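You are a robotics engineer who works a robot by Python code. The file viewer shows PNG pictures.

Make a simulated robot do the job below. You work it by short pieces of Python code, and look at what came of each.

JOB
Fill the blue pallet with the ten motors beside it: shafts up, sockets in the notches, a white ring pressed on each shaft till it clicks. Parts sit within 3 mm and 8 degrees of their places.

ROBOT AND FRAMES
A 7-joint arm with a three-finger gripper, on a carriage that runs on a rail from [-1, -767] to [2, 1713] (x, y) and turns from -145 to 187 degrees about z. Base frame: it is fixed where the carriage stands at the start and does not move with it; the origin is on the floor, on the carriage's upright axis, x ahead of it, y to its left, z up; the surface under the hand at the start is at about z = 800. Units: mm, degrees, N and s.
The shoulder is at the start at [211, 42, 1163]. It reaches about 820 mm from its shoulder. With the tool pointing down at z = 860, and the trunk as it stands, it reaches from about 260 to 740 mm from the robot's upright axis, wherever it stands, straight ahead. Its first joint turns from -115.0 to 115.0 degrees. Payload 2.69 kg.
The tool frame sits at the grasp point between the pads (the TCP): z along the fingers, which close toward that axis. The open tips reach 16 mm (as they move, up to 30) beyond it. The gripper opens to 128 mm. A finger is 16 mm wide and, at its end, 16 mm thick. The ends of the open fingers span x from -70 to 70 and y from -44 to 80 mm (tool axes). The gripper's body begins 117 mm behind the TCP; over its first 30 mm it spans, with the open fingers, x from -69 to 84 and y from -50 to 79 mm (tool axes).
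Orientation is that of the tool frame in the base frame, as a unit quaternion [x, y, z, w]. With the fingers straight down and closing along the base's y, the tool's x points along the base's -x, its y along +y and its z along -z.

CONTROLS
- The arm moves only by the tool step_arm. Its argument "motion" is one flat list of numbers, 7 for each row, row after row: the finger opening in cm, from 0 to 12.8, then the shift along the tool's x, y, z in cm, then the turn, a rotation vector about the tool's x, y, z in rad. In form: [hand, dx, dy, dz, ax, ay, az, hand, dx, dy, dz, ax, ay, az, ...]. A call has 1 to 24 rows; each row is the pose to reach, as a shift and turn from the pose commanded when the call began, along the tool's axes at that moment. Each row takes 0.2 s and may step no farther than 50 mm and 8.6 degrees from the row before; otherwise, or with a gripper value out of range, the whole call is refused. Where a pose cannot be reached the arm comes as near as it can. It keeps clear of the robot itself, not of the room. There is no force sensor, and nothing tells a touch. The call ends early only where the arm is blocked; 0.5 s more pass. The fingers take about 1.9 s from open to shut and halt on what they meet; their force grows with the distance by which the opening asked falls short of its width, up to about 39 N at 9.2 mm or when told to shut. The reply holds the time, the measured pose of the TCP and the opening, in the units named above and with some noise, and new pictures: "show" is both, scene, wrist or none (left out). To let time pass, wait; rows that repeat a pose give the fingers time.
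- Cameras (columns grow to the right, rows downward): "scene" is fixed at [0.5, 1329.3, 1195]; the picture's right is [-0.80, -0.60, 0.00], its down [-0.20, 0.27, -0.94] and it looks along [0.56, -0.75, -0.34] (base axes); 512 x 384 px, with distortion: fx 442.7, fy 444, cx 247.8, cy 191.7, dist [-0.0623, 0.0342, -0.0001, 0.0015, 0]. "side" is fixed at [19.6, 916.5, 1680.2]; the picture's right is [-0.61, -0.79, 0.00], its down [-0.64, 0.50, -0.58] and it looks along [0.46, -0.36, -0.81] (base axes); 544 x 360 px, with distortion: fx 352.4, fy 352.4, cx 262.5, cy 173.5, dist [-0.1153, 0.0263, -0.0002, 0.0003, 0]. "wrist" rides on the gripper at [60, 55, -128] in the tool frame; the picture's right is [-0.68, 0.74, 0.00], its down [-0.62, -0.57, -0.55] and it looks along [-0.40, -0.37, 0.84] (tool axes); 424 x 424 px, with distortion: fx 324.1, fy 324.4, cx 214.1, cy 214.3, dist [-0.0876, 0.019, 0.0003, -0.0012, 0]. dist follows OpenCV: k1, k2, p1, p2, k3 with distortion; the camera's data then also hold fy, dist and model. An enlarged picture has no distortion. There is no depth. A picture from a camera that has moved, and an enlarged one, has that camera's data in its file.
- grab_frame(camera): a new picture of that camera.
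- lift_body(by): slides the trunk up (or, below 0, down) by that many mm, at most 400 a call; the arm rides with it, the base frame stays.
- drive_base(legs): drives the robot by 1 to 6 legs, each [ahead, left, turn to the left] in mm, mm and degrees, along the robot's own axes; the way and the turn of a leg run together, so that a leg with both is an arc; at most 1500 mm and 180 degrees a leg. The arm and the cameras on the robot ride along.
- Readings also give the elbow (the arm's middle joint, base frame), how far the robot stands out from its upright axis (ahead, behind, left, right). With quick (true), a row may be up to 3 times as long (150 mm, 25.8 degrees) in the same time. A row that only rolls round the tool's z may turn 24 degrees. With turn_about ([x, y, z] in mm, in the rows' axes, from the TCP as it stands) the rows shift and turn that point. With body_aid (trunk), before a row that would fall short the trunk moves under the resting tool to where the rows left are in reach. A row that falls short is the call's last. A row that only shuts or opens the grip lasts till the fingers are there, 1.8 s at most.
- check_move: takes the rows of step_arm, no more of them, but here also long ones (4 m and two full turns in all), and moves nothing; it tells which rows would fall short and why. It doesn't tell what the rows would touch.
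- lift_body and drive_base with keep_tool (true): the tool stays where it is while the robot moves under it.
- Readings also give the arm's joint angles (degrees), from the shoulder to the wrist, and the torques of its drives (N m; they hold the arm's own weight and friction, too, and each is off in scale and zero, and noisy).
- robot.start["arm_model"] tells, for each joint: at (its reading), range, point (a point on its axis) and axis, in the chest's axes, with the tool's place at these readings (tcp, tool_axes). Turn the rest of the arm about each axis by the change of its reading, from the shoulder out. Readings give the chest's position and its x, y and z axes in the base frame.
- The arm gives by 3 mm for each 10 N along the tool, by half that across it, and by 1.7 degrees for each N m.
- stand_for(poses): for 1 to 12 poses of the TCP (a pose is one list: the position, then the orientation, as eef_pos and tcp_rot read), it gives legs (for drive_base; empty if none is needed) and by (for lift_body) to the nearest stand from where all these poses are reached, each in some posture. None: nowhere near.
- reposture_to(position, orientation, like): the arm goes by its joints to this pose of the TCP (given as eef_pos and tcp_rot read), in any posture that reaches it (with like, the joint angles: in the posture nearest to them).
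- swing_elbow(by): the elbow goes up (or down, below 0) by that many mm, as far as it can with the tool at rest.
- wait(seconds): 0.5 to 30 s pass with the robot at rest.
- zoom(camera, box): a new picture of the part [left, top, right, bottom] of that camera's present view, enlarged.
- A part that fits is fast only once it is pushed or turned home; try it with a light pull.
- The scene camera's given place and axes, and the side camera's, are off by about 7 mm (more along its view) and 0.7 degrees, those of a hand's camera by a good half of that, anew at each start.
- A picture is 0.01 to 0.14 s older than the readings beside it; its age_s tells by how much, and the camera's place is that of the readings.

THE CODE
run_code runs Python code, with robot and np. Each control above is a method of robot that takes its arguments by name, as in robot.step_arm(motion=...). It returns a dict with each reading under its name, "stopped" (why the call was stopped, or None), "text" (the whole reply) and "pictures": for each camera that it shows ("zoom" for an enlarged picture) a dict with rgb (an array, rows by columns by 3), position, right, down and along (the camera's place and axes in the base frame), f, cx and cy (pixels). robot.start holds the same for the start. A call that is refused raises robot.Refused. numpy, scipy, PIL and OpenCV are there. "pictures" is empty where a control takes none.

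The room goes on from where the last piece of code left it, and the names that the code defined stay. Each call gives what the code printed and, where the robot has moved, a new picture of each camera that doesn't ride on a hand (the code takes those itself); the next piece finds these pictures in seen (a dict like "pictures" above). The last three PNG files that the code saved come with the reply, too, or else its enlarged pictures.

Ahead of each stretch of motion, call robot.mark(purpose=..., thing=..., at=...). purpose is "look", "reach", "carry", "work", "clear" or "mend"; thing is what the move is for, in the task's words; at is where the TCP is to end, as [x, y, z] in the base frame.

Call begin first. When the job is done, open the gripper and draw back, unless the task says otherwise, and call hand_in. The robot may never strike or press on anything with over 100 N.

Request:
begin()

```text
The code runs in /workdir/runs/start0.
time: 0.0
eef_pos: [549.7, 219.0, 1128.0]
tcp_rot: [0.001, 1.0, -0.001, 0.001]
finger_gap: 128.0
joint angles: [-15.7, -11.7, 23.6, 80.7, -26.7, 90.2, 0.7]
joint torques: [1.25, -1.38, -14.73, -3.3, -0.12, -0.03, 0.12]
elbow: [345.3, 109.9, 1432.0]
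trunk travel left (down, up): [-800.0, 190.0]
robot x, y, heading: [2.6, -0.6, -0.1]
stands out: [630.0, 218.0, 1923.0, 977.0]
chest position: [0.9, 1.0, 1182.5]
chest axes: [[1.0, 0.0, 0.0], [0.0, 1.0, 0.0], [0.0, 0.0, 1.0]]
at 0 s; pictures: scene, side
```

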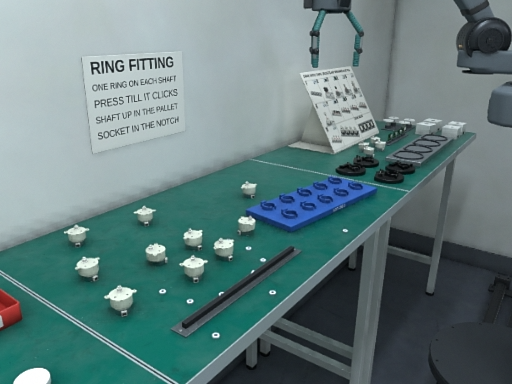

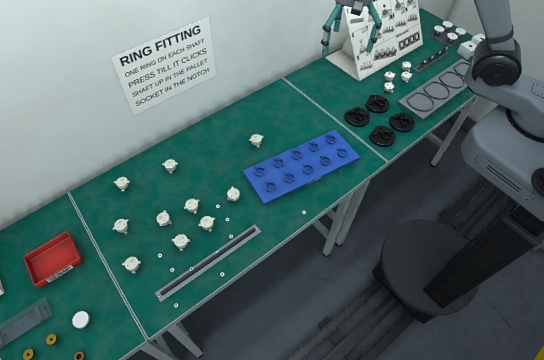

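```python
import json
from PIL import Image
s=robot.start
print({k:v for k,v in s.items() if k not in('pictures','text')})
for k,v in s['pictures'].items(): print(k,{a:b for a,b in v.items() if a!='rgb'})
z=robot.zoom(camera='side',box=[100,110,300,320])
print(z['text']); print({a:b for a,b in z['pictures']['zoom'].items() if a!='rgb'}, z['pictures']['zoom']['rgb'].shape)
z=robot.zoom(camera='side',box=[230,110,380,230])
z=robot.zoom(camera='scene',box=[50,160,310,355])
```

```text
{'stopped': None, 'time': 0.0, 'eef_pos': [549.7, 219.0, 1128.0], 'tcp_rot': [0.001, 1.0, -0.001, 0.001], 'finger_gap': 128.0, 'joint angles': [-15.7, -11.7, 23.6, 80.7, -26.7, 90.2, 0.7], 'joint torques': [1.25, -1.38, -14.73, -3.3, -0.12, -0.03, 0.12], 'elbow': [345.3, 109.9, 1432.0], 'trunk travel left (down, up)': [-800.0, 190.0], 'robot x, y, heading': [2.6, -0.6, -0.1], 'stands out': [630.0, 218.0, 1923.0, 977.0], 'chest position': [0.9, 1.0, 1182.5], 'chest axes': [[1.0, 0.0, 0.0], [0.0, 1.0, 0.0], [0.0, 0.0, 1.0]], 'arm_model': {'at': [-15.66, -11.74, 23.63, 80.7, -26.65, 90.2, 0.74], 'range': [[-112.0, 112.0], [-135.0, 135.0], [-18.0, 155.0], [2.0, 147.0], [-164.0, 164.0], [-164.0, 164.0], [-172.0, 172.0]], 'point': [[60.0, 0.0, -100.0], [211.2, 42.4, -20.0], [211.2, 42.4, 0.0], [341.9, 110.2, 249.1], [413.8, 147.4, 264.6], [550.2, 218.1, 225.4], [550.2, 218.1, 155.4]], 'axis': [[0.0, 0.0, -1.0], [0.0, 0.0, -1.0], [-0.4602, 0.8878, 0.0], [-0.4602, 0.8878, 0.0], [0.8602, 0.4458, -0.2475], [-0.0112, 0.8659, -0.5002], [0.0, 0.0, -1.0]], 'slides': [False, False, False, False, False, False, False], 'tcp': [550.2, 218.1, -54.6], 'tool_axes': [[-1.0, 0.0, 0.0], [0.0, 1.0, 0.0], [0.0, 0.0, -1.0]]}}
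scene {'position': array([5.0000e-01, 1.3293e+03, 1.1950e+03]), 'right': array([-0.8014, -0.5982,  0.    ]), 'down': array([-0.2048,  0.2743, -0.9396]), 'along': array([ 0.5621, -0.7529, -0.3423]), 'f': 442.7, 'cx': 247.8, 'cy': 191.7, 'fy': 444.0, 'dist': array([-0.0623,  0.0342, -0.0001,  0.0015,  0.    ]), 'model': 'radial', 'age_s': 0.128}
wrist {'position': array([ 489.9,  273.3, 1256.1]), 'right': array([ 0.6777,  0.7353, -0.0011]), 'down': array([ 0.6146, -0.5655,  0.5499]), 'along': array([ 0.4037, -0.3733, -0.8352]), 'f': 324.1, 'cx': 214.1, 'cy': 214.3, 'fy': 324.4, 'dist': array([-0.0876,  0.019 ,  0.0003, -0.0012,  0.    ]), 'model': 'radial', 'age_s': 0.129}
side {'position': array([  19.6,  916.5, 1680.2]), 'right': array([-0.6138, -0.7895,  0.    ]), 'down': array([-0.6419,  0.4991, -0.5822]), 'along': array([ 0.4596, -0.3574, -0.813 ]), 'f': 352.4, 'cx': 262.5, 'cy': 173.5, 'fy': 352.4, 'dist': array([-0.1153,  0.0263, -0.0002,  0.0003,  0.    ]), 'model': 'radial', 'age_s': 0.117}
1.64 times; it has an f, cx and cy of its own
{'position': array([  19.6,  916.5, 1680.2]), 'right': array([-0.6138, -0.7895,  0.    ]), 'down': array([-0.6419,  0.4991, -0.5822]), 'along': array([ 0.4596, -0.3574, -0.813 ]), 'f': 577.8, 'cx': 380.0, 'cy': 106.9, 'age_s': 0.117} (358, 544, 3)
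at 0 s; pictures: 002_zoom.png, 003_zoom.png, 004_zoom.png
```

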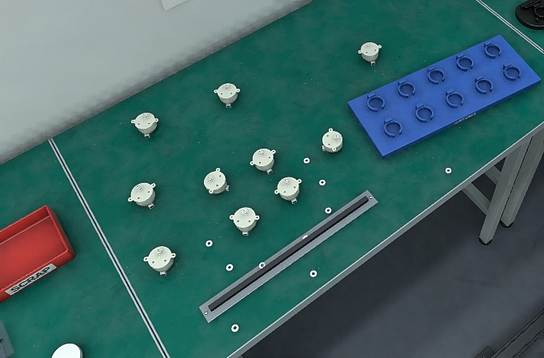

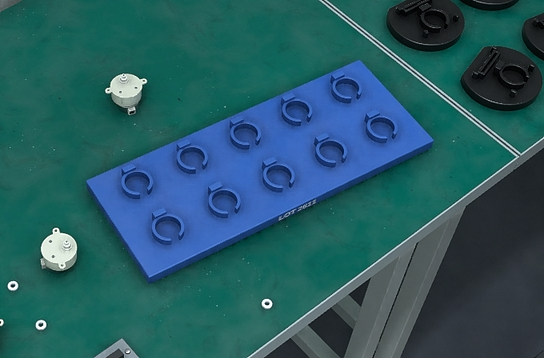

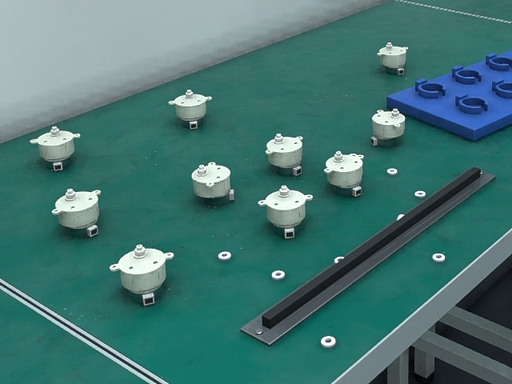

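```python
z=robot.zoom(camera='scene',box=[90,265,176,329])
z=robot.zoom(camera='scene',box=[250,172,380,240])
z=robot.zoom(camera='scene',box=[170,215,300,315])
```

```text
at 0 s; pictures: 005_zoom.png, 006_zoom.png, 007_zoom.png
```

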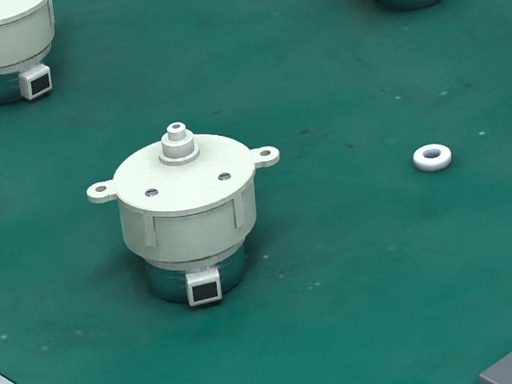

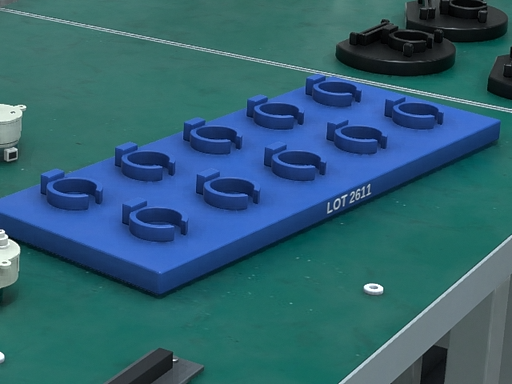

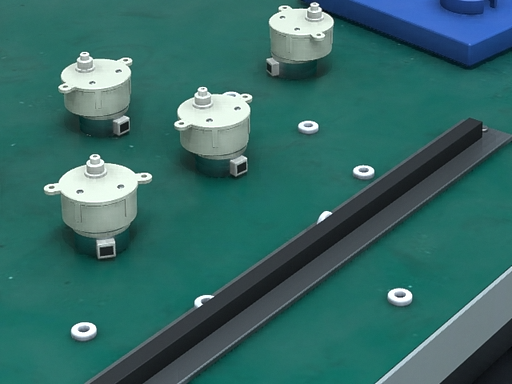

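```python
Image.fromarray(robot.start['pictures']['wrist']['rgb']).resize((848,848)).save('w.png')
z=robot.zoom(camera='scene',box=[280,0,400,90]); Image.fromarray(z['pictures']['zoom']['rgb']).save('a.png')
z=robot.zoom(camera='side',box=[300,0,420,90]); Image.fromarray(z['pictures']['zoom']['rgb']).save('b.png')
```

```text
at 0 s; pictures: w.png, a.png, b.png
```

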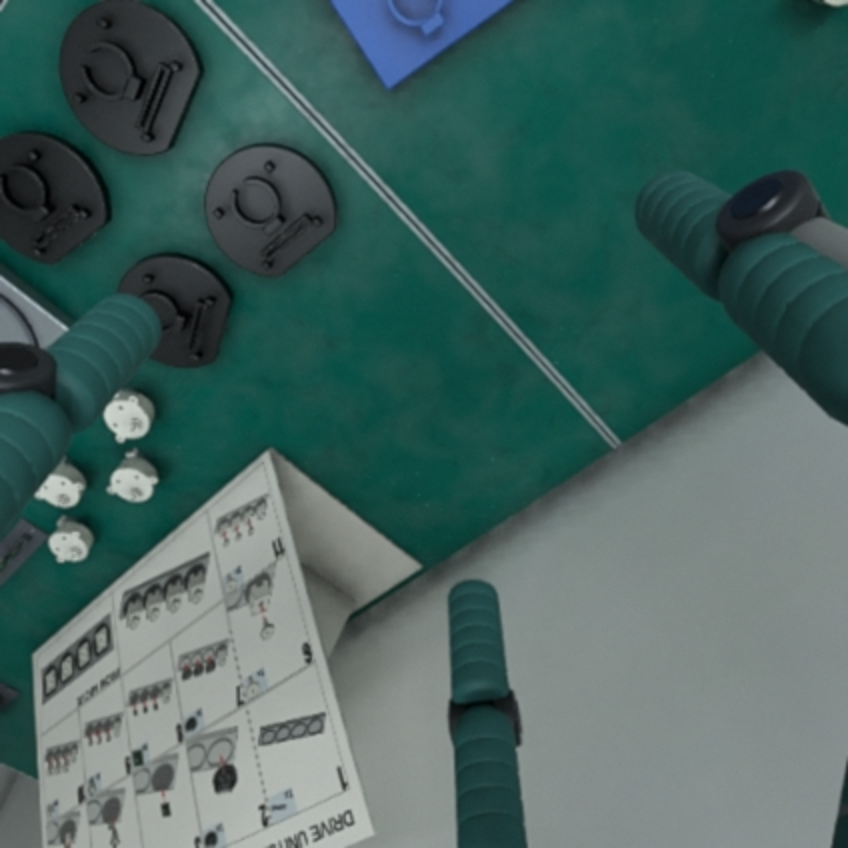

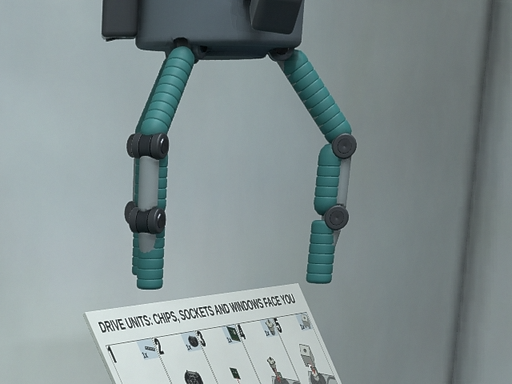

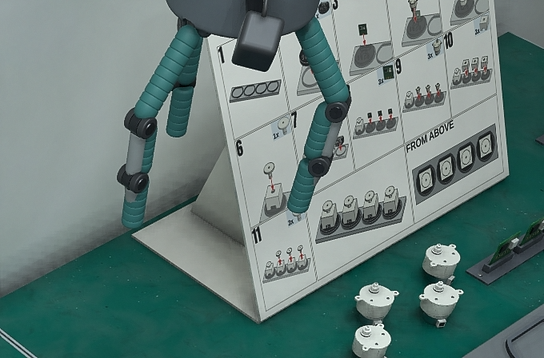

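```python
import time, cv2
from scipy.spatial.transform import Rotation as Rot
from scipy.optimize import least_squares
def camR(p):
    R=np.array([p['right'],p['down'],p['along']],float)
    u,s,vt=np.linalg.svd(R); return u@vt   # world->cam
def proj(p,X):
    X=np.atleast_2d(np.asarray(X,float)); c=(X-p['position'])@camR(p).T
    x=c[:,0]/c[:,2]; y=c[:,1]/c[:,2]
    if 'dist' in p:
        k1,k2,p1,p2,k3=p['dist']; r2=x*x+y*y; d=1+k1*r2+k2*r2*r2+k3*r2**3
        x,y=x*d+2*p1*x*y+p2*(r2+2*x*x), y*d+p1*(r2+2*y*y)+2*p2*x*y
    return np.stack([p['f']*x+p['cx'],p.get('fy',p['f'])*y+p['cy']],1)
def ray(p,uv):
    uv=np.atleast_2d(np.asarray(uv,float))
    K=np.array([[p['f'],0,p['cx']],[0,p.get('fy',p['f']),p['cy']],[0,0,1]])
    n=cv2.undistortPointsIter(uv.reshape(-1,1,2),K,np.asarray(p.get('dist',np.zeros(5)),float),None,None,(3,50,1e-9)).reshape(-1,2)
    d=np.c_[n,np.ones(len(n))]@camR(p); return d/np.linalg.norm(d,axis=1)[:,None]
def onz(p,uv,z):
    d=ray(p,uv); t=(z-p['position'][2])/d[:,2]; return p['position']+d*t[:,None]
def zoomat(camname,p,X,half):
    u,v=proj(p,X)[0]; H,W=p['rgb'].shape[:2]; hv=half*H/W
    return robot.zoom(camera=camname,box=[float(u-half),float(v-hv),float(u+half),float(v+hv)])['pictures']['zoom']
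def ortho(pics,z,x0,x1,y0,y1,res):
    # image: up = +x, left = +y
    xs=np.arange(x1,x0,-res); ys=np.arange(y1,y0,-res)
    Y,X=np.meshgrid(ys,xs); P=np.stack([X.ravel(),Y.ravel(),np.full(X.size,z)],1)
    out=np.zeros(X.shape+(3,),np.uint8); best=np.zeros(X.shape)
    for p in pics:
        uv=proj(p,P).reshape(X.shape+(2,)).astype(np.float32); H,W=p['rgb'].shape[:2]
        m=np.minimum(np.minimum(uv[...,0],W-1-uv[...,0]),np.minimum(uv[...,1],H-1-uv[...,1]))
        im=cv2.remap(p['rgb'],uv[...,0],uv[...,1],cv2.INTER_LINEAR)
        k=m>best; out[k]=im[k]; best[k]=m[k]
    return out
S0=robot.start['pictures']
print(onz(S0['side'],[[243,168],[337,130],[360,155],[266,203],[131,264],[121,183],[176,305],[304,212]],800))
print(onz(S0['scene'],[[247,212],[335,176],[377,190],[292,230],[121,300],[216,335],[345,230]],800))
def tiles(camname,u0,u1,v0,v1):
    H,W=S0[camname]['rgb'].shape[:2]; w=W/5.5;h=H/5.5; out=[]
    for v in np.arange(v0,v1,h*0.8):
        for u in np.arange(u0,u1,w*0.8):
            out.append(robot.zoom(camera=camname,box=[float(u),float(min(v,H-h)),float(u+w),float(min(v,H-h)+h)])['pictures']['zoom'])
    return out
t=time.time()
Tside=tiles('side',95,350,115,320); Tscene=tiles('scene',50,370,165,340)
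print(len(Tside),len(Tscene),time.time()-t)
Image.fromarray(ortho(Tside,800,250,750,200,1150,0.7)).save('o1.png')
Image.fromarray(ortho(Tscene,800,250,750,200,1150,0.7)).save('o2.png')
```

```text
[[570.97456001 564.55658051 800.        ]
 [505.32483675 218.47430455 800.        ]
 [382.22948569 236.64407376 800.        ]
 [427.85770564 586.20196319 800.        ]
 [498.21313457 985.57756921 800.        ]
 [755.55400211 894.74095985 800.        ]
 [332.96716861 943.49559755 800.        ]
 [337.59796406 519.0614144  800.        ]]
[[568.64625841 571.33449756 800.        ]
 [526.14756521 203.63431636 800.        ]
 [383.1372342  245.62157217 800.        ]
 [433.67048073 593.26002902 800.        ]
 [512.45625688 976.51145278 800.        ]
 [338.15518165 950.89439761 800.        ]
 [343.66391749 526.53963141 800.        ]]
16 20 25.287444591522217
at 0 s; pictures: o1.png, o2.png
```

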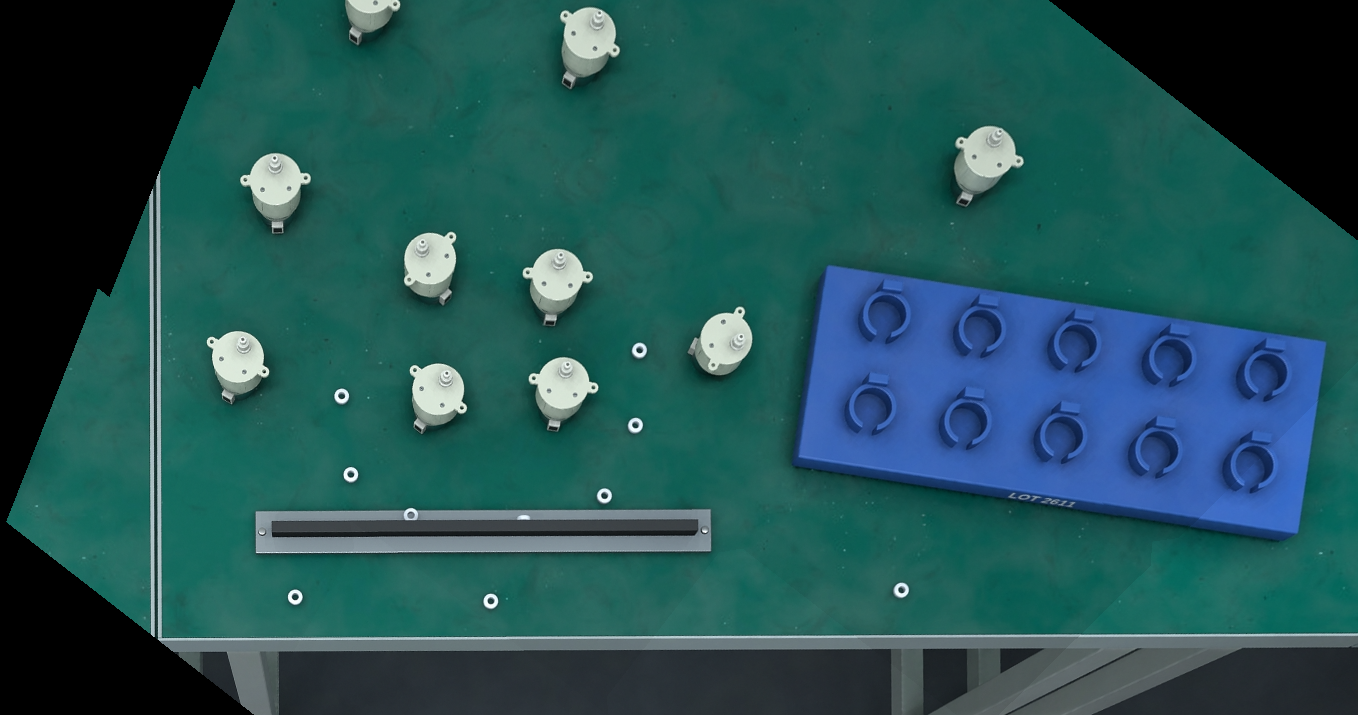

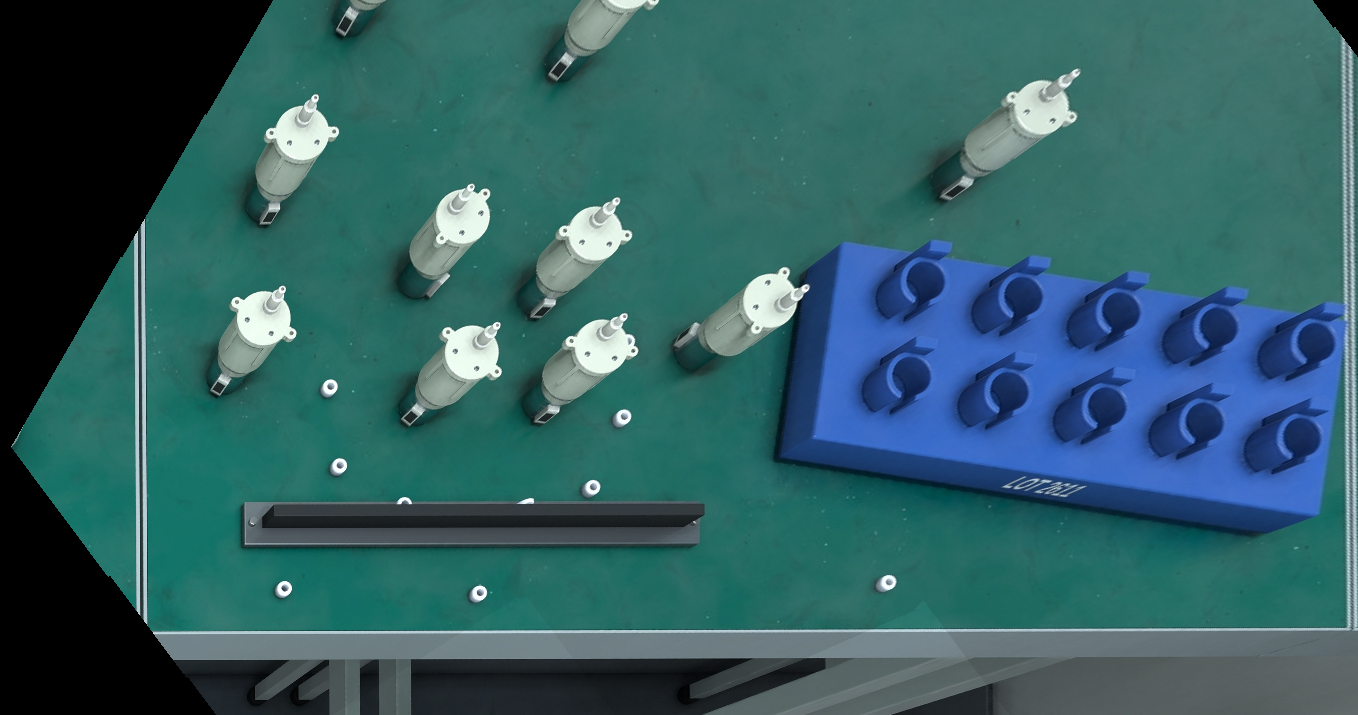

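```python
def o2w(u,v): return np.array([750-0.7*v,1150-0.7*u,800.])
def sheet(ims,cols,name,scale=1):
    ims=[np.asarray(i) for i in ims]; h=max(i.shape[0] for i in ims); w=max(i.shape[1] for i in ims)
    rows=-(-len(ims)//cols); o=np.zeros((rows*h,cols*w,3),np.uint8)
    for k,i in enumerate(ims): o[k//cols*h:k//cols*h+i.shape[0],k%cols*w:k%cols*w+i.shape[1]]=i
    if scale!=1: o=cv2.resize(o,None,fx=scale,fy=scale,interpolation=cv2.INTER_CUBIC)
    Image.fromarray(o).save(name)
ims=[]
for uv in [(411,514),(524,518)]:
    ims.append(zoomat('side',S0['side'],o2w(*uv),18)['rgb'])
    ims.append(zoomat('scene',S0['scene'],o2w(*uv)+[5,5,0],25)['rgb'])
sheet(ims,2,'a.png')
Image.fromarray(robot.zoom(camera='side',box=[0,170,200,360])['pictures']['zoom']['rgb']).save('b.png')
Image.fromarray(robot.zoom(camera='side',box=[330,10,500,160])['pictures']['zoom']['rgb']).save('c.png')
```

```text
at 0 s; pictures: a.png, b.png, c.png
```

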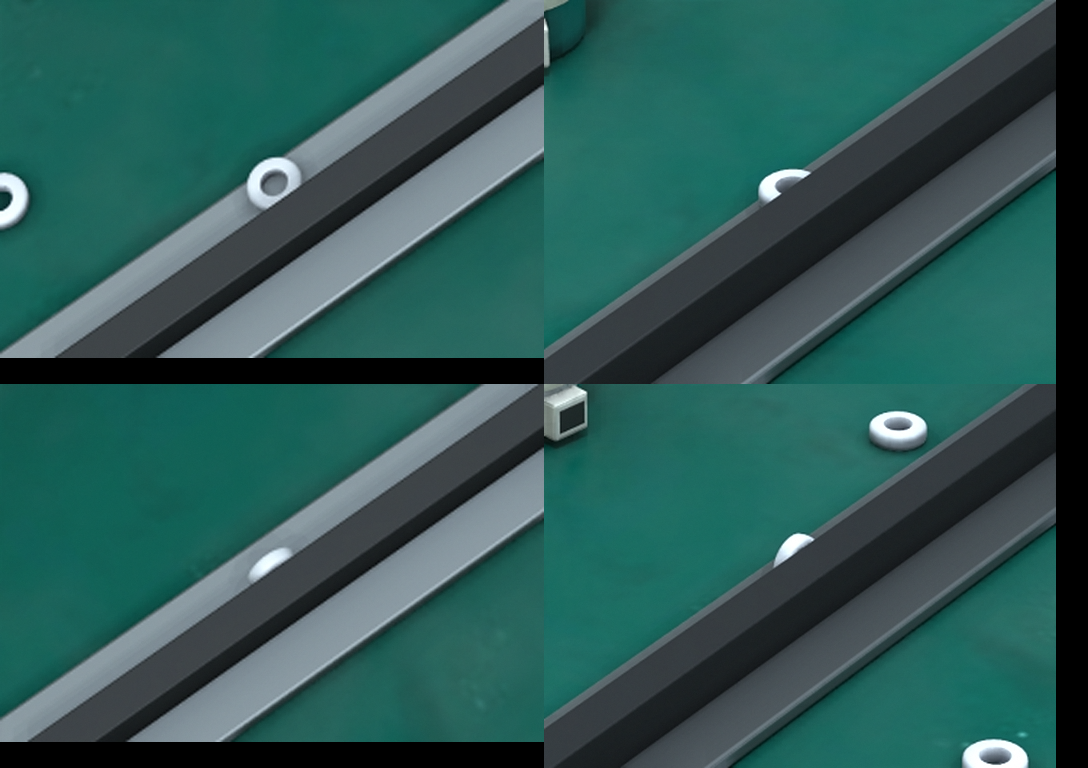

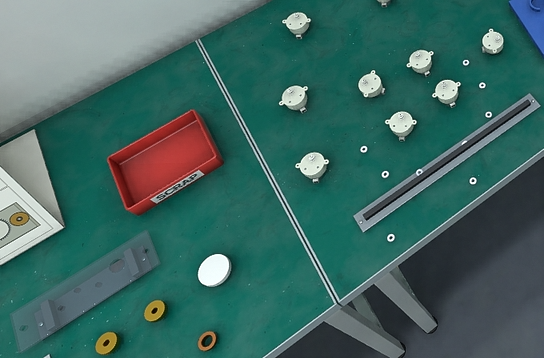

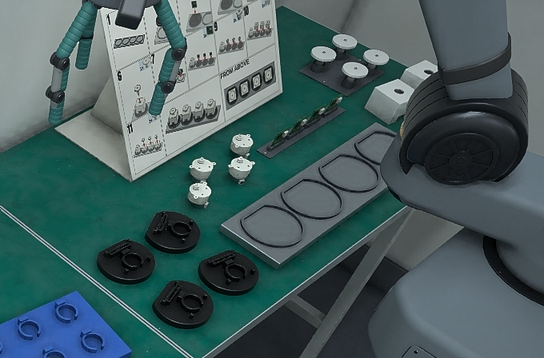

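```python
M0=[(238,375),(276,200),(372,10),(430,280),(438,405),(555,292),(561,398),(584,58),(718,355),(980,175)]
Mz_side=[zoomat('side',S0['side'],o2w(*m)+[0,0,18],45) for m in M0]
Mz_scene=[zoomat('scene',S0['scene'],o2w(*m)+[5,5,20],42) for m in M0]
print(Mz_side[0]['f'],Mz_scene[0]['f'])
def crop(p,X,half,scale):
    u,v=proj(p,X)[0]; u0=int(round(u-half)); v0=int(round(v-half))
    A=np.array([[scale,0,-u0*scale+(scale-1)/2],[0,scale,-v0*scale+(scale-1)/2]],float)
    im=cv2.warpAffine(p['rgb'],A,(int(2*half*scale),int(2*half*scale)),flags=cv2.INTER_CUBIC)
    q=dict(p); q['rgb']=im; q['f']=p['f']*scale; q['cx']=p['cx']*scale+A[0,2]; q['cy']=p['cy']*scale+A[1,2]
    if 'fy' in p: q['fy']=p['fy']*scale
    return q
c1=crop(Mz_side[0],o2w(*M0[0])+[0,0,18],90,4); c2=crop(Mz_scene[0],o2w(*M0[0])+[5,5,20],120,3)
sheet([c1['rgb'],c2['rgb']],2,'a.png')
c3=crop(Mz_side[3],o2w(*M0[3])+[0,0,18],90,4); c4=crop(Mz_scene[3],o2w(*M0[3])+[5,5,20],120,3)
sheet([c3['rgb'],c4['rgb']],2,'b.png')
n1=zoomat('side',S0['side'],o2w(870,410)+[-8,8,18],45); n2=zoomat('scene',S0['scene'],o2w(870,410)+[-3,13,18],42)
c5=crop(n1,o2w(870,410)+[-8,8,18],90,4); c6=crop(n2,o2w(870,410)+[-3,13,18],90,4)
sheet([c5['rgb'],c6['rgb']],2,'c.png')
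```

```text
1965.0 2630.6
at 0 s; pictures: a.png, b.png, c.png
```

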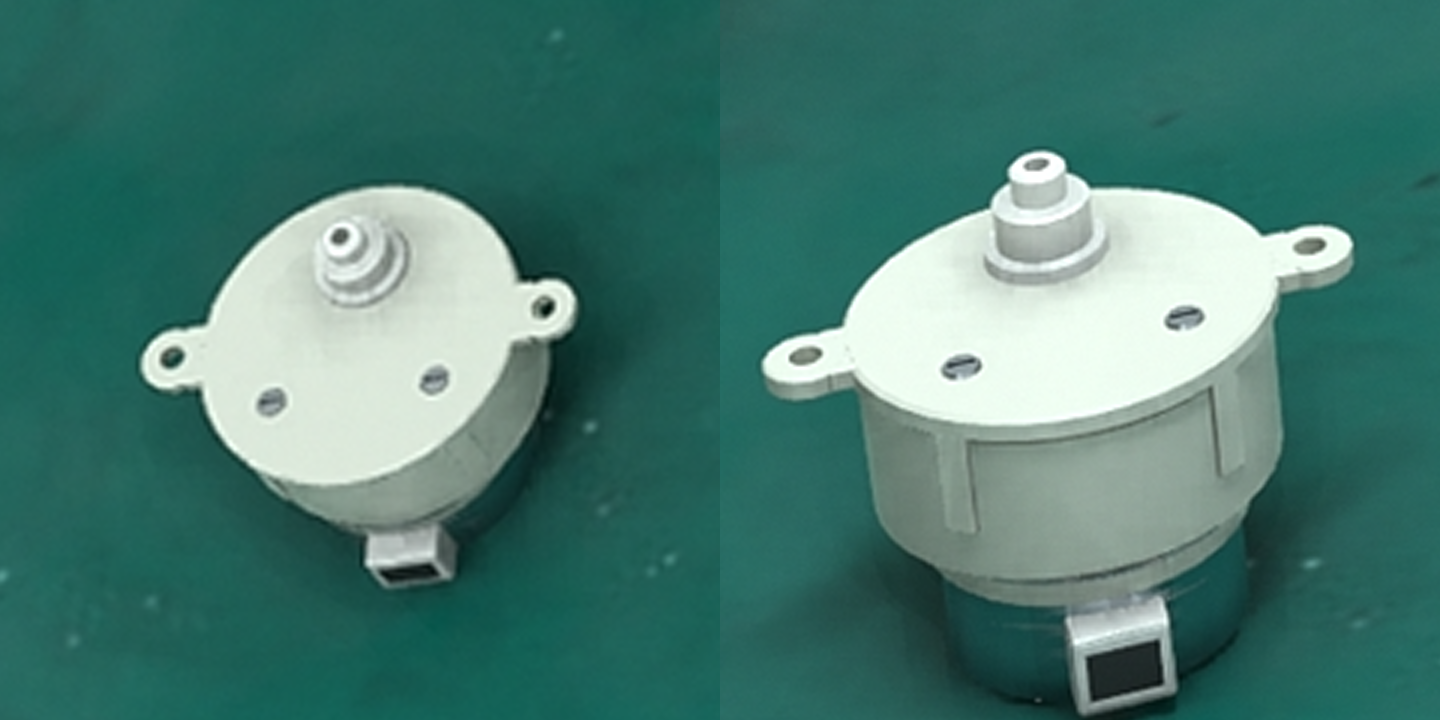

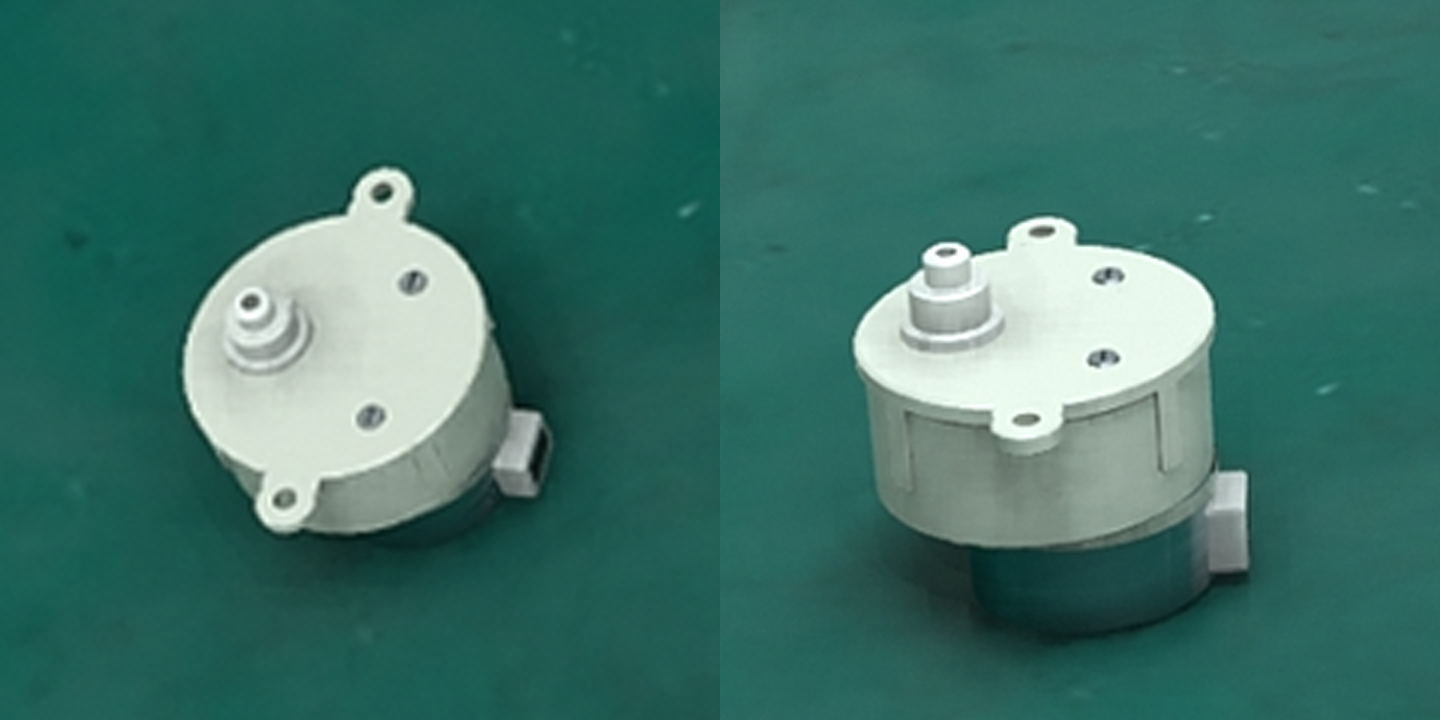

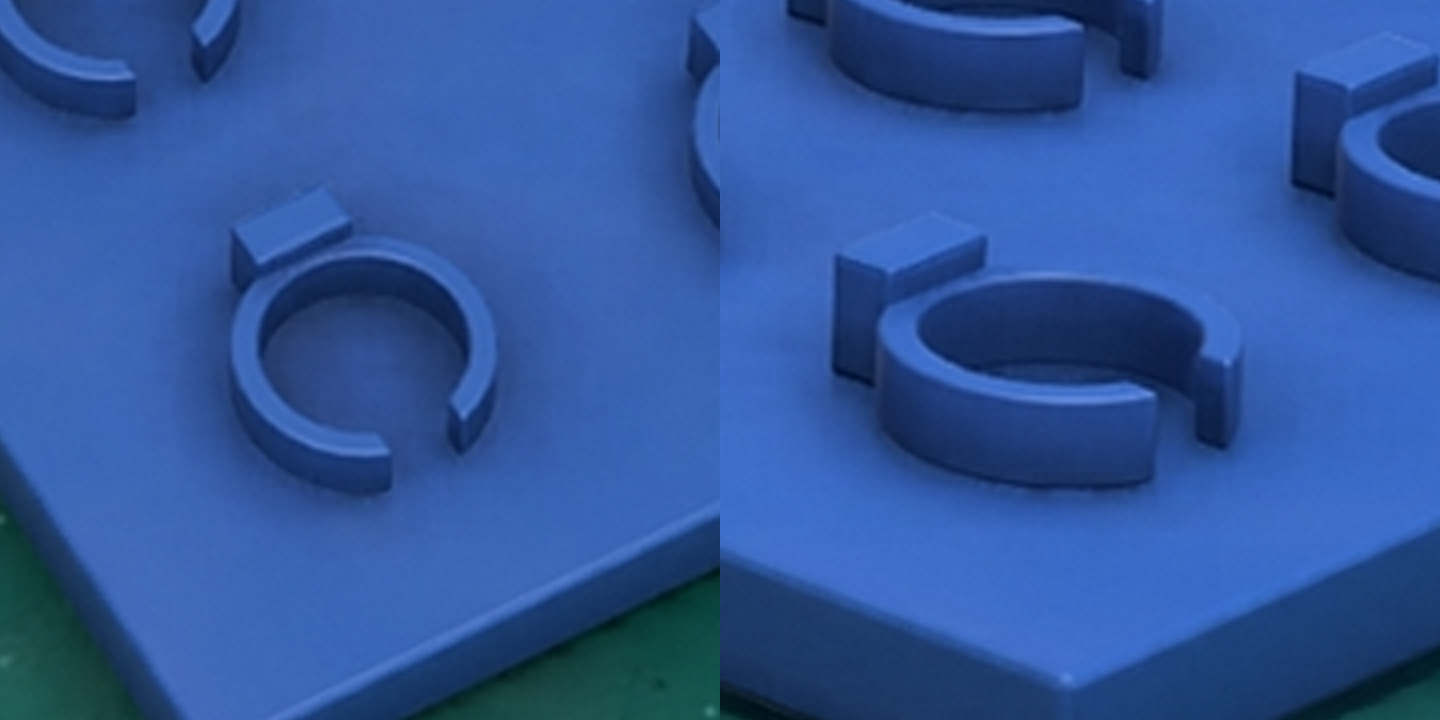

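```python
from scipy import ndimage as ndi
R0=[(342,396),(351,474),(604,495),(635,425),(639,350),(295,597),(491,601),(901,590)]
def ring_blob(p,X,rad=None):
    u,v=proj(p,X)[0]; im=p['rgb'].astype(float); red=im[...,0]
    sc=p['f']/np.dot(np.asarray(X)-p['position'],p['along'])
    lab,n=ndi.label(ndi.binary_fill_holes(red>95)); best=None
    for i in range(1,n+1):
        m=lab==i; a=m.sum()/sc**2
        if 35<a<130:
            c=np.array(ndi.center_of_mass(m))[::-1]; d=np.hypot(*(c-[u,v]))/sc
            if d<(rad or 16) and (best is None or d<best[0]): best=(d,c,a)
    return best
ringobs=[]
for i,r in enumerate(R0):
    for cam,off in(('side',[0,0,0]),('scene',[5,8,0])):
        X=o2w(*r)+off; p=zoomat(cam,S0[cam],X,40); b=ring_blob(p,X)
        if b is not None: ringobs.append((i,cam,p,b[1])); print(i,cam,onz(p,b[1],800).round(1),round(b[2]))
def tri(obs):
    A=np.zeros((3,3));b=np.zeros(3)
    for p,uv in obs:
        d=ray(p,uv)[0]; M=np.eye(3)-np.outer(d,d); A+=M; b+=M@p['position']
    return np.linalg.solve(A,b)
m0a=[(171,357),(544,306),(271,402),(433,380),(340,236)]; m0b=[(806-720,355),(1309-720,245),(961-720,366),(1183-720,317),(1036-720,164)]
m3a=[(284,497),(381,190),(370,416),(412,282),(249,301)]; m3b=[(1025-720,419),(1042-720,231),(1103-720,358),(1107-720,276),(946-720,252)]
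for a,b in zip(m0a,m0b): print(tri([(c1,a),(c2,b)]).round(1))
for a,b in zip(m3a,m3b): print(tri([(c3,a),(c4,b)]).round(1))
```

```text
0 side [[472.8 911.1 800. ]] 85
0 scene [[478.6 919.8 800. ]] 61
1 side [[417.9 904.8 800. ]] 86
1 scene [[423.6 913.2 800. ]] 60
2 side [[403.2 727.3 800. ]] 81
2 scene [[408.6 736.3 800. ]] 53
3 side [[452.4 705.6 800. ]] 80
3 scene [[457.6 714.8 800. ]] 53
4 side [[505.  702.7 800. ]] 78
5 side [[332.1 943.6 800. ]] 91
5 scene [[337.8 951.8 800. ]] 67
6 side [[329.2 807.  800. ]] 86
6 scene [[334.6 815.5 800. ]] 60
7 side [[336.9 519.5 800. ]] 80
7 scene [[342.  529.7 800. ]] 53
[ 503.2 1002.7  822. ]
[483.1 966.6 821.7]
[491.4 996.1 822. ]
[482.5 980.4 822. ]
[500.1 980.7 830.4]
[546.  867.6 821.4]
[575.4 838.8 821.4]
[549.1 854.5 821.6]
[562.1 842.  821.6]
[566.1 859.1 830. ]
at 0 s; pictures: 087_zoom.png, 088_zoom.png, 089_zoom.png
```

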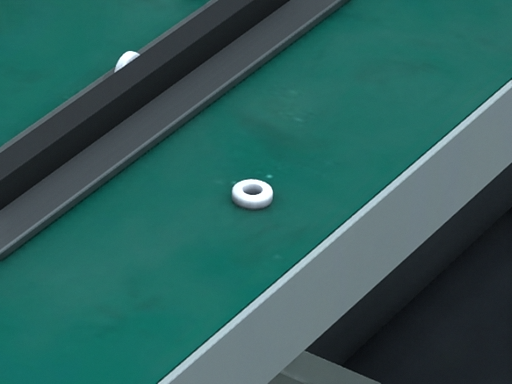

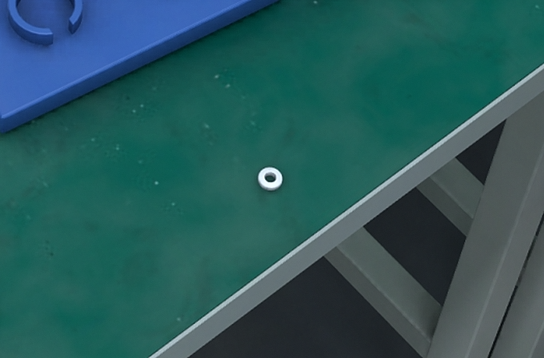

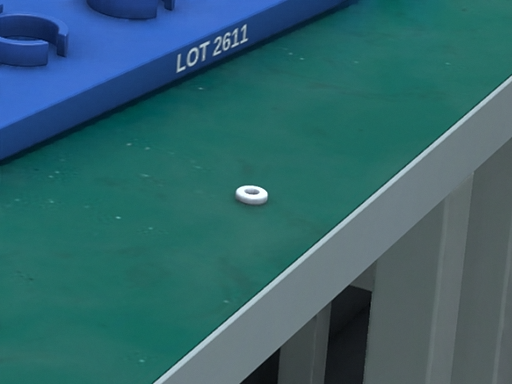

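```python
def Rz(deg): return Rot.from_euler('z',deg,degrees=True).as_matrix()
def corr(p,c):
    # c: 3 mm shift (world), 3 deg rotation (world)
    q=dict(p); Rm=Rot.from_rotvec(np.radians(c[3:6])).as_matrix(); R=camR(p)@Rm.T
    q['position']=p['position']+c[:3]; q['right'],q['down'],q['along']=R; return q
# motor frame: +x toward the socket, z up, origin at the top disc's centre, on the table
def mpts(md):
    e,sx,sy,sh,H,Ht=md
    return np.array([[0,-e,H],[0,e,H],[sx,-sy,H],[sx,sy,H],[-sh,0,Ht]])
def place(P,pose,z): return P@Rz(pose[2]).T+[pose[0],pose[1],z]
mobs=[(0,'side',c1,k,np.array(m0a[k],float)) for k in range(5)]+[(0,'scene',c2,k,np.array(m0b[k],float)) for k in range(5)]+[(3,'side',c3,k,np.array(m3a[k],float)) for k in range(5)]+[(3,'scene',c4,k,np.array(m3b[k],float)) for k in range(5)]
ang0=[151,182,160,226,148,176,173,146,110,159]
Mp=np.array([[*o2w(*m)[:2],a] for m,a in zip(M0,ang0)])
Rp=np.array([o2w(*r)[:2] for r in R0])
def ba0(mobs,Mp,Rp,md,cc):
    def un(x): return {'side':x[:6],'scene':x[6:12]},x[12:18],x[18:48].reshape(10,3),x[48:].reshape(-1,2)
    x0=np.r_[cc['side'],cc['scene'],md,Mp.ravel(),Rp.ravel()]
    def f(x):
        cc,md,M,R=un(x); r=[]; P=mpts(md)
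        for i,cam,p,k,uv in mobs:
            X=place(P[k:k+1],M[i],800); q=corr(p,cc[cam]); sc=q['f']/np.dot(X[0]-q['position'],q['along'])
            r+=list((proj(q,X)[0]-uv)/sc/0.1)
        for i,cam,p,uv in ringobs:
            X=np.r_[R[i],801.6]; q=corr(p,cc[cam]); sc=q['f']/np.dot(X-q['position'],q['along'])
            r+=list((proj(q,X)[0]-uv)/sc/0.15)
        for c in cc.values(): r+=list(c[:3]/5)+list(c[3:]/0.45)
        r+=list((x[18:]-x0[18:])/200)
        return np.array(r)
    s=least_squares(f,x0,loss='soft_l1'); print('cost',s.cost,len(s.fun),np.abs(s.fun).max()); return un(s.x)
cc,md,Mp,Rp=ba0(mobs,Mp,Rp,[20.6,6,9,9,33,42],{'side':np.zeros(6),'scene':np.zeros(6)})
np.set_printoptions(suppress=True,precision=2,linewidth=160)
print(cc,md,Mp,Rp)
Image.fromarray(ortho([corr(p,cc['side']) for p in Tside],800+md[4],400,780,400,1050,0.5)).save('o1.png')
```

```text
cost 6.075197815576406 128 1.6810667835151827
{'side': array([ 1.03,  2.83,  1.12,  0.07, -0.21,  0.01]), 'scene': array([-1.06, -2.87, -0.57, -0.17, -0.11, -0.08])} [20.49  6.98  8.93  7.99 28.63 37.  ] [[491.   985.74 150.36]
 [610.   956.8  182.  ]
 [743.   889.6  160.  ]
 [557.78 855.25 225.65]
 [466.5  843.4  148.  ]
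 [545.6  761.5  176.  ]
 [471.4  757.3  173.  ]
 [709.4  741.2  146.  ]
 [501.5  647.4  110.  ]
 [627.5  464.   159.  ]] [[477.74 915.15]
 [422.63 908.79]
 [407.85 731.11]
 [457.11 709.36]
 [509.95 706.5 ]
 [336.67 947.66]
 [333.67 810.98]
 [341.35 523.37]]
at 0 s; pictures: o1.png
```

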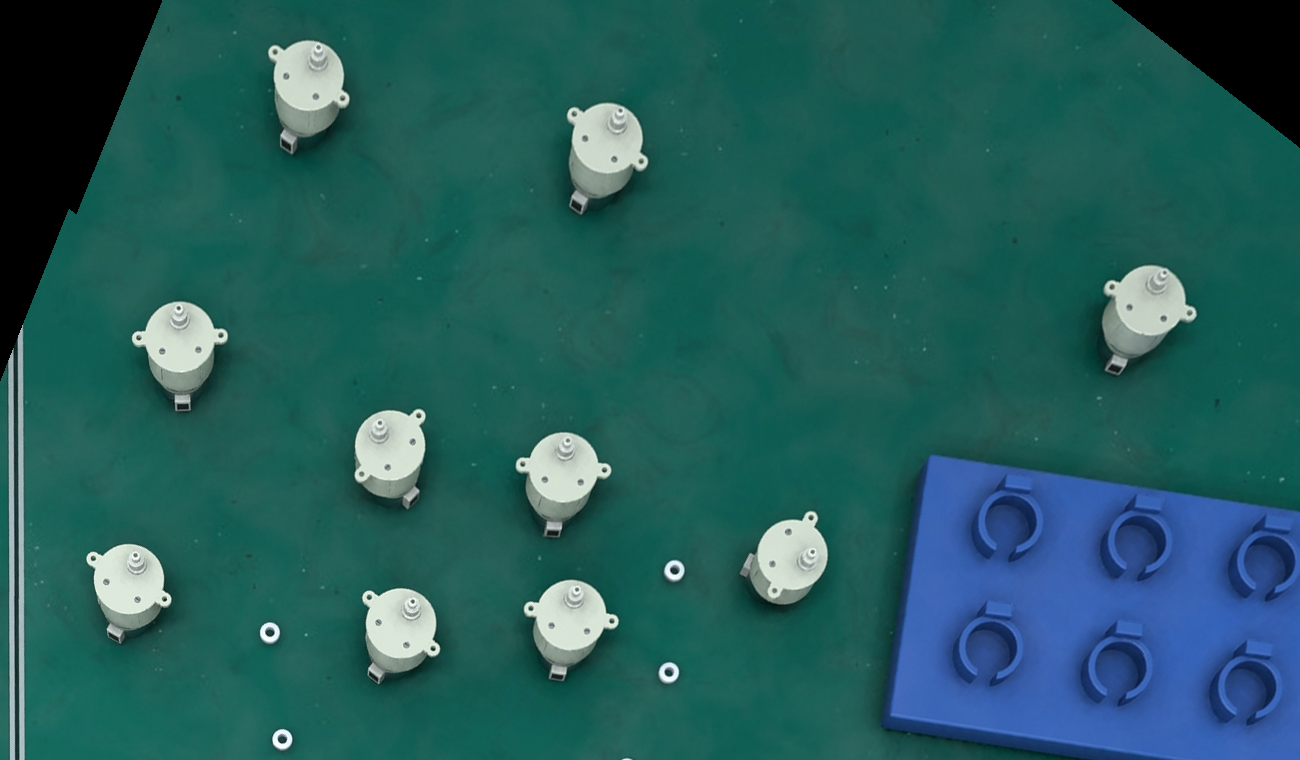

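```python
ears=[((93,558),(165,599)),((139,338),(221,336)),((275,52),(343,99)),((361,474),(419,415)),((369,597),(433,650)),((522,465),(605,470)),((531,609),(612,622)),((574,115),(641,162)),((775,592),(811,517)),((1111,288),(1190,314))]
for i,(a,b) in enumerate(ears):
    A=np.array([780-.5*a[1],1050-.5*a[0]]);B=np.array([780-.5*b[1],1050-.5*b[0]]); d=B-A
    Mp[i]=[*(A+B)/2,(np.degrees(np.arctan2(d[1],d[0]))-90)%360]
def darkblob(p,X,rad=2.3,search=0.0,res=0.08):
    # centroid of a dark spot on the horizontal plane through X; returns pixel
    X=np.array(X,float)
    for it in range(4):
        g=np.arange(-rad,rad+1e-6,res); gx,gy=np.meshgrid(g,g); P=np.stack([X[0]+gx.ravel(),X[1]+gy.ravel(),np.full(gx.size,X[2])],1)
        uv=proj(p,P).reshape(gx.shape+(2,)).astype(np.float32); H,W=p['rgb'].shape[:2]
        if uv.min()<0 or uv[...,0].max()>W-1 or uv[...,1].max()>H-1: return None
        im=cv2.remap(p['rgb'].astype(np.float32).mean(2),uv[...,0],uv[...,1],cv2.INTER_LINEAR)
        m=np.hypot(gx,gy)<rad; hi=np.percentile(im[m],85); lo=im[m].min()
        if hi-lo<25: return None
        w=np.clip((hi-0.25*(hi-lo)-im)/(0.25*(hi-lo)),0,1)*m
        X[:2]+=[(w*gx).sum()/w.sum(),(w*gy).sum()/w.sum()]
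    return proj(p,X)[0]
RAD=[2.2,2.2,2.6,2.6,1.7]
for rep in range(2):
    mobs=[]
    for i in range(10):
        P=place(mpts(md),Mp[i],800)
        for cam,p in(('side',Mz_side[i]),('scene',Mz_scene[i])):
            for k in range(5):
                uv=darkblob(corr(p,cc[cam]),P[k],RAD[k])
                if uv is not None: mobs.append((i,cam,p,k,uv))
    cc,md,Mp,Rp=ba0(mobs,Mp,Rp,md,cc)
print(len(mobs),cc,md,Mp,Rp)
def circ(c,r,z,a0=0,a1=360,n=72):
    a=np.radians(np.linspace(a0,a1,n)); return np.stack([c[0]+r*np.cos(a),c[1]+r*np.sin(a),np.full(n,z)],1)
def draw(p,polys,col=(255,0,0),im=None):
    im=np.ascontiguousarray(p['rgb'].copy()) if im is None else im
    for P in polys:
        cv2.polylines(im,[np.round(proj(p,P)*16).astype(np.int32)],False,col,1,cv2.LINE_AA,4)
    return im
def motor_wire(g):
    H=md[4]
    return [circ((0,0),17.5,H),circ((0,0),17.2,g['zb']),circ((g['ex'],0),g['r'],0),circ((g['ex'],0),g['r'],g['zb']-2),circ((-md[3],0),2.3,md[5]),circ((-md[3],0),4,md[5]-3.2),circ((0,md[0]),3.3,H),circ((0,-md[0]),3.3,H),
      np.array([[g['sx'],-3.7,1.5],[g['sx'],3.7,1.5],[g['sx'],3.7,9],[g['sx'],-3.7,9],[g['sx'],-3.7,1.5]])]
g=dict(zb=13,ex=3,r=12,sx=19.5); ims=[]
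for i in (0,3,8):
    for cam,Z,h,s in(('side',Mz_side,75,3.2),('scene',Mz_scene,120,2)):
        q=crop(corr(Z[i],cc[cam]),[*Mp[i,:2],818],h,s); ims.append(draw(q,[place(w,Mp[i],800) for w in motor_wire(g)]))
sheet(ims[0::2]+ims[1::2],3,'a.png')
```

```text
cost 101.01541037084698 280 25.185996859081186
cost 131.26195555965103 282 25.679911012126126
97 {'side': array([ 0.34,  4.7 , -2.44, -0.08, -0.29,  0.02]), 'scene': array([-0.34, -4.71, -1.65, -0.19, -0.06, -0.05])} [20.41  6.88  8.93  7.98 28.5  36.95] [[489.75 985.21 150.38]
 [610.44 959.93 181.57]
 [741.06 895.65 145.51]
 [556.48 855.13 225.76]
 [467.9  849.59 141.13]
 [545.81 768.41 175.99]
 [472.08 764.65 171.2 ]
 [710.34 746.67 144.67]
 [502.36 654.03 243.2 ]
 [629.47 475.16 161.41]] [[476.74 914.77]
 [421.81 908.41]
 [407.28 731.21]
 [456.44 709.52]
 [509.24 706.65]
 [336.09 947.11]
 [333.23 810.85]
 [341.19 523.84]]
at 0 s; pictures: a.png
```

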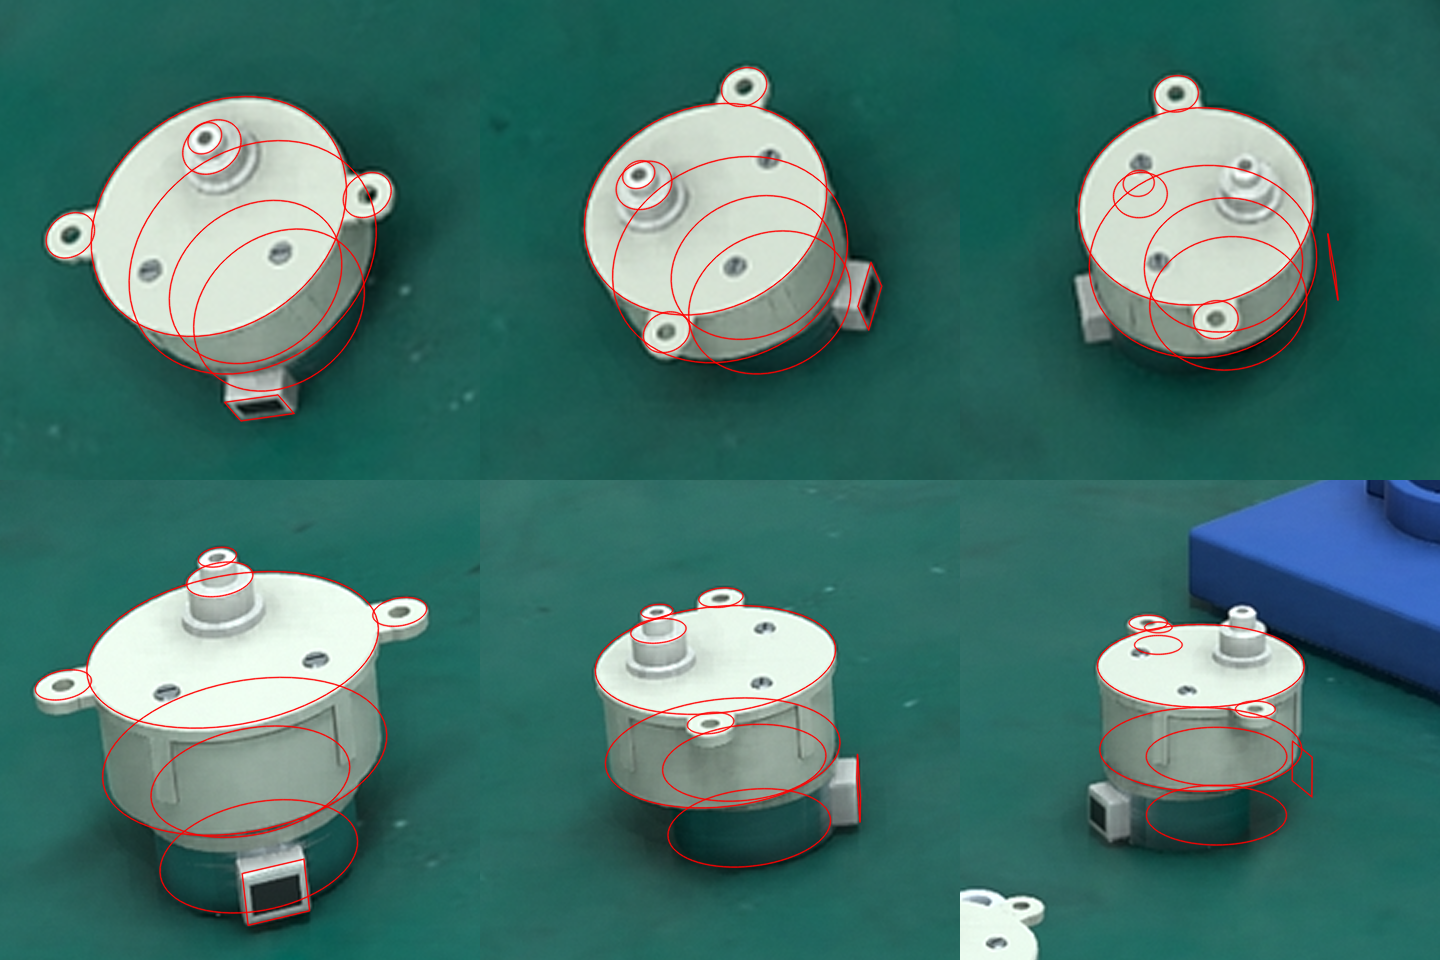

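```python
Mp[8,2]-=180
for rep in range(2):
    mobs=[]
    for i in range(10):
        P=place(mpts(md),Mp[i],800)
        for cam,p in(('side',Mz_side[i]),('scene',Mz_scene[i])):
            for k in range(5):
                uv=darkblob(corr(p,cc[cam]),P[k],RAD[k])
                if uv is not None: mobs.append((i,cam,p,k,uv))
    cc,md,Mp,Rp=ba0(mobs,Mp,Rp,md,cc)
print(len(mobs),cc,md,Mp)
C5=corr(c5,cc['side']);C6=corr(c6,cc['scene'])
for a,b in [((232,231),(835,258)),((326,183),(933,212)),((352,220),(986,233)),((257,262),(889,271)),((390,451),(1155,396)),((390,490),(1155,478)),((462,413),(1229,360)),((462,452),(1229,446)),((375,435),(1129,382)),((450,399),(1199,353))]:
    print(tri([(C5,a),(C6,(b[0]-720,b[1]))]))
def sample(p,uv):
    return ndi.map_coordinates(p['_g'],[uv[...,1],uv[...,0]],order=1,mode='nearest')
def find_edges(p,P,T,search_mm,chan=None,pol=0,minc=3,sig=0.8):
    # P points, T tangents (3D). returns idx, edge pixel, normal
    im=p['rgb'].astype(np.float32); gimg=im.mean(2) if chan is None else im@np.array(chan,np.float32)
    gimg=cv2.GaussianBlur(gimg,(0,0),sig)
    uv=proj(p,P); t=proj(p,P+0.05*T)-uv; t/=np.linalg.norm(t,axis=1)[:,None]; n=np.stack([t[:,1],-t[:,0]],1)
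    sc=p['f']/((P-p['position'])@np.asarray(p['along'])).mean()
    L=max(search_mm*sc,1.5); s=np.arange(-L-1,L+1.01,0.25)
    pr=0
    for o in(-1,0,1):
        Q=uv[:,None]+s[None,:,None]*n[:,None]+o*t[:,None]
        pr=pr+ndi.map_coordinates(gimg,[Q[...,1],Q[...,0]],order=1,mode='nearest')/3
    gr=(pr[:,8:]-pr[:,:-8])/2; ss=s[4:-4]; a=np.abs(gr) if pol==0 else gr*pol
    k=a.argmax(1); H,W=gimg.shape; ar=np.arange(len(k))
    ok=(k>0)&(k<len(ss)-1)&(a[ar,k]>minc)&(uv[:,0]>3)&(uv[:,1]>3)&(uv[:,0]<W-4)&(uv[:,1]<H-4)
    kk=np.clip(k,1,len(ss)-2); y0,y1,y2=a[ar,kk-1],a[ar,kk],a[ar,kk+1]; d=np.clip(0.5*(y0-y2)/(y0-2*y1+y2-1e-9),-1,1)*0.25
    e=uv+(ss[kk]+d)[:,None]*n
    return np.where(ok)[0],e[ok],n[ok],sc
N0=[(885,313),(980,327),(1074,341),(1169,355),(1264,369),(872,406),(966,420),(1061,434),(1156,448),(1251,462)]
Nn=[]
for u in N0:
    X=o2w(*u); uv=proj(S0['side'],X)[0]; Nn.append(onz(corr(S0['side'],cc['side']),uv,822)[0])
Nn=np.array(Nn); print(Nn)
Nz_side=[zoomat('side',S0['side'],o2w(*u),45) for u in N0]; Nz_scene=[zoomat('scene',S0['scene'],X+[0,0,0],42) for X in Nn]
```

```text
cost 40.96897553964854 288 6.516596965968038
cost 40.68531450775437 288 6.546820470001721
100 {'side': array([ 0.43,  4.09, -0.09, -0.07, -0.28,  0.02]), 'scene': array([-0.43, -4.09, -0.57, -0.19, -0.05, -0.05])} [20.46  6.9   8.96  8.01 28.58 37.03] [[490.85 984.95 150.38]
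 [611.82 959.6  181.57]
 [742.74 895.16 145.51]
 [557.73 854.54 225.75]
 [468.93 848.98 141.13]
 [547.01 767.6  175.98]
 [473.11 763.83 171.19]
 [711.93 745.82 144.66]
 [503.55 652.94  63.35]
 [630.83 473.66 161.41]]
[480.9  555.61 827.37]
[478.91 542.39 828.14]
[472.77 543.17 827.82]
[474.99 556.17 827.8 ]
[445.36 558.95 824.02]
[444.81 559.25 816.36]
[443.94 548.83 824.5 ]
[443.59 548.82 816.26]
[447.87 559.29 824.85]
[446.79 548.69 824.3 ]
[[524.5  542.13 822.  ]
 [514.95 477.06 822.  ]
 [505.4  412.67 822.  ]
 [495.85 347.59 822.  ]
 [486.3  282.5  822.  ]
 [460.65 551.15 822.  ]
 [451.1  486.79 822.  ]
 [441.55 421.74 822.  ]
 [432.   356.68 822.  ]
 [422.45 291.62 822.  ]]
at 0 s; pictures: 107_zoom.png, 108_zoom.png, 109_zoom.png
```

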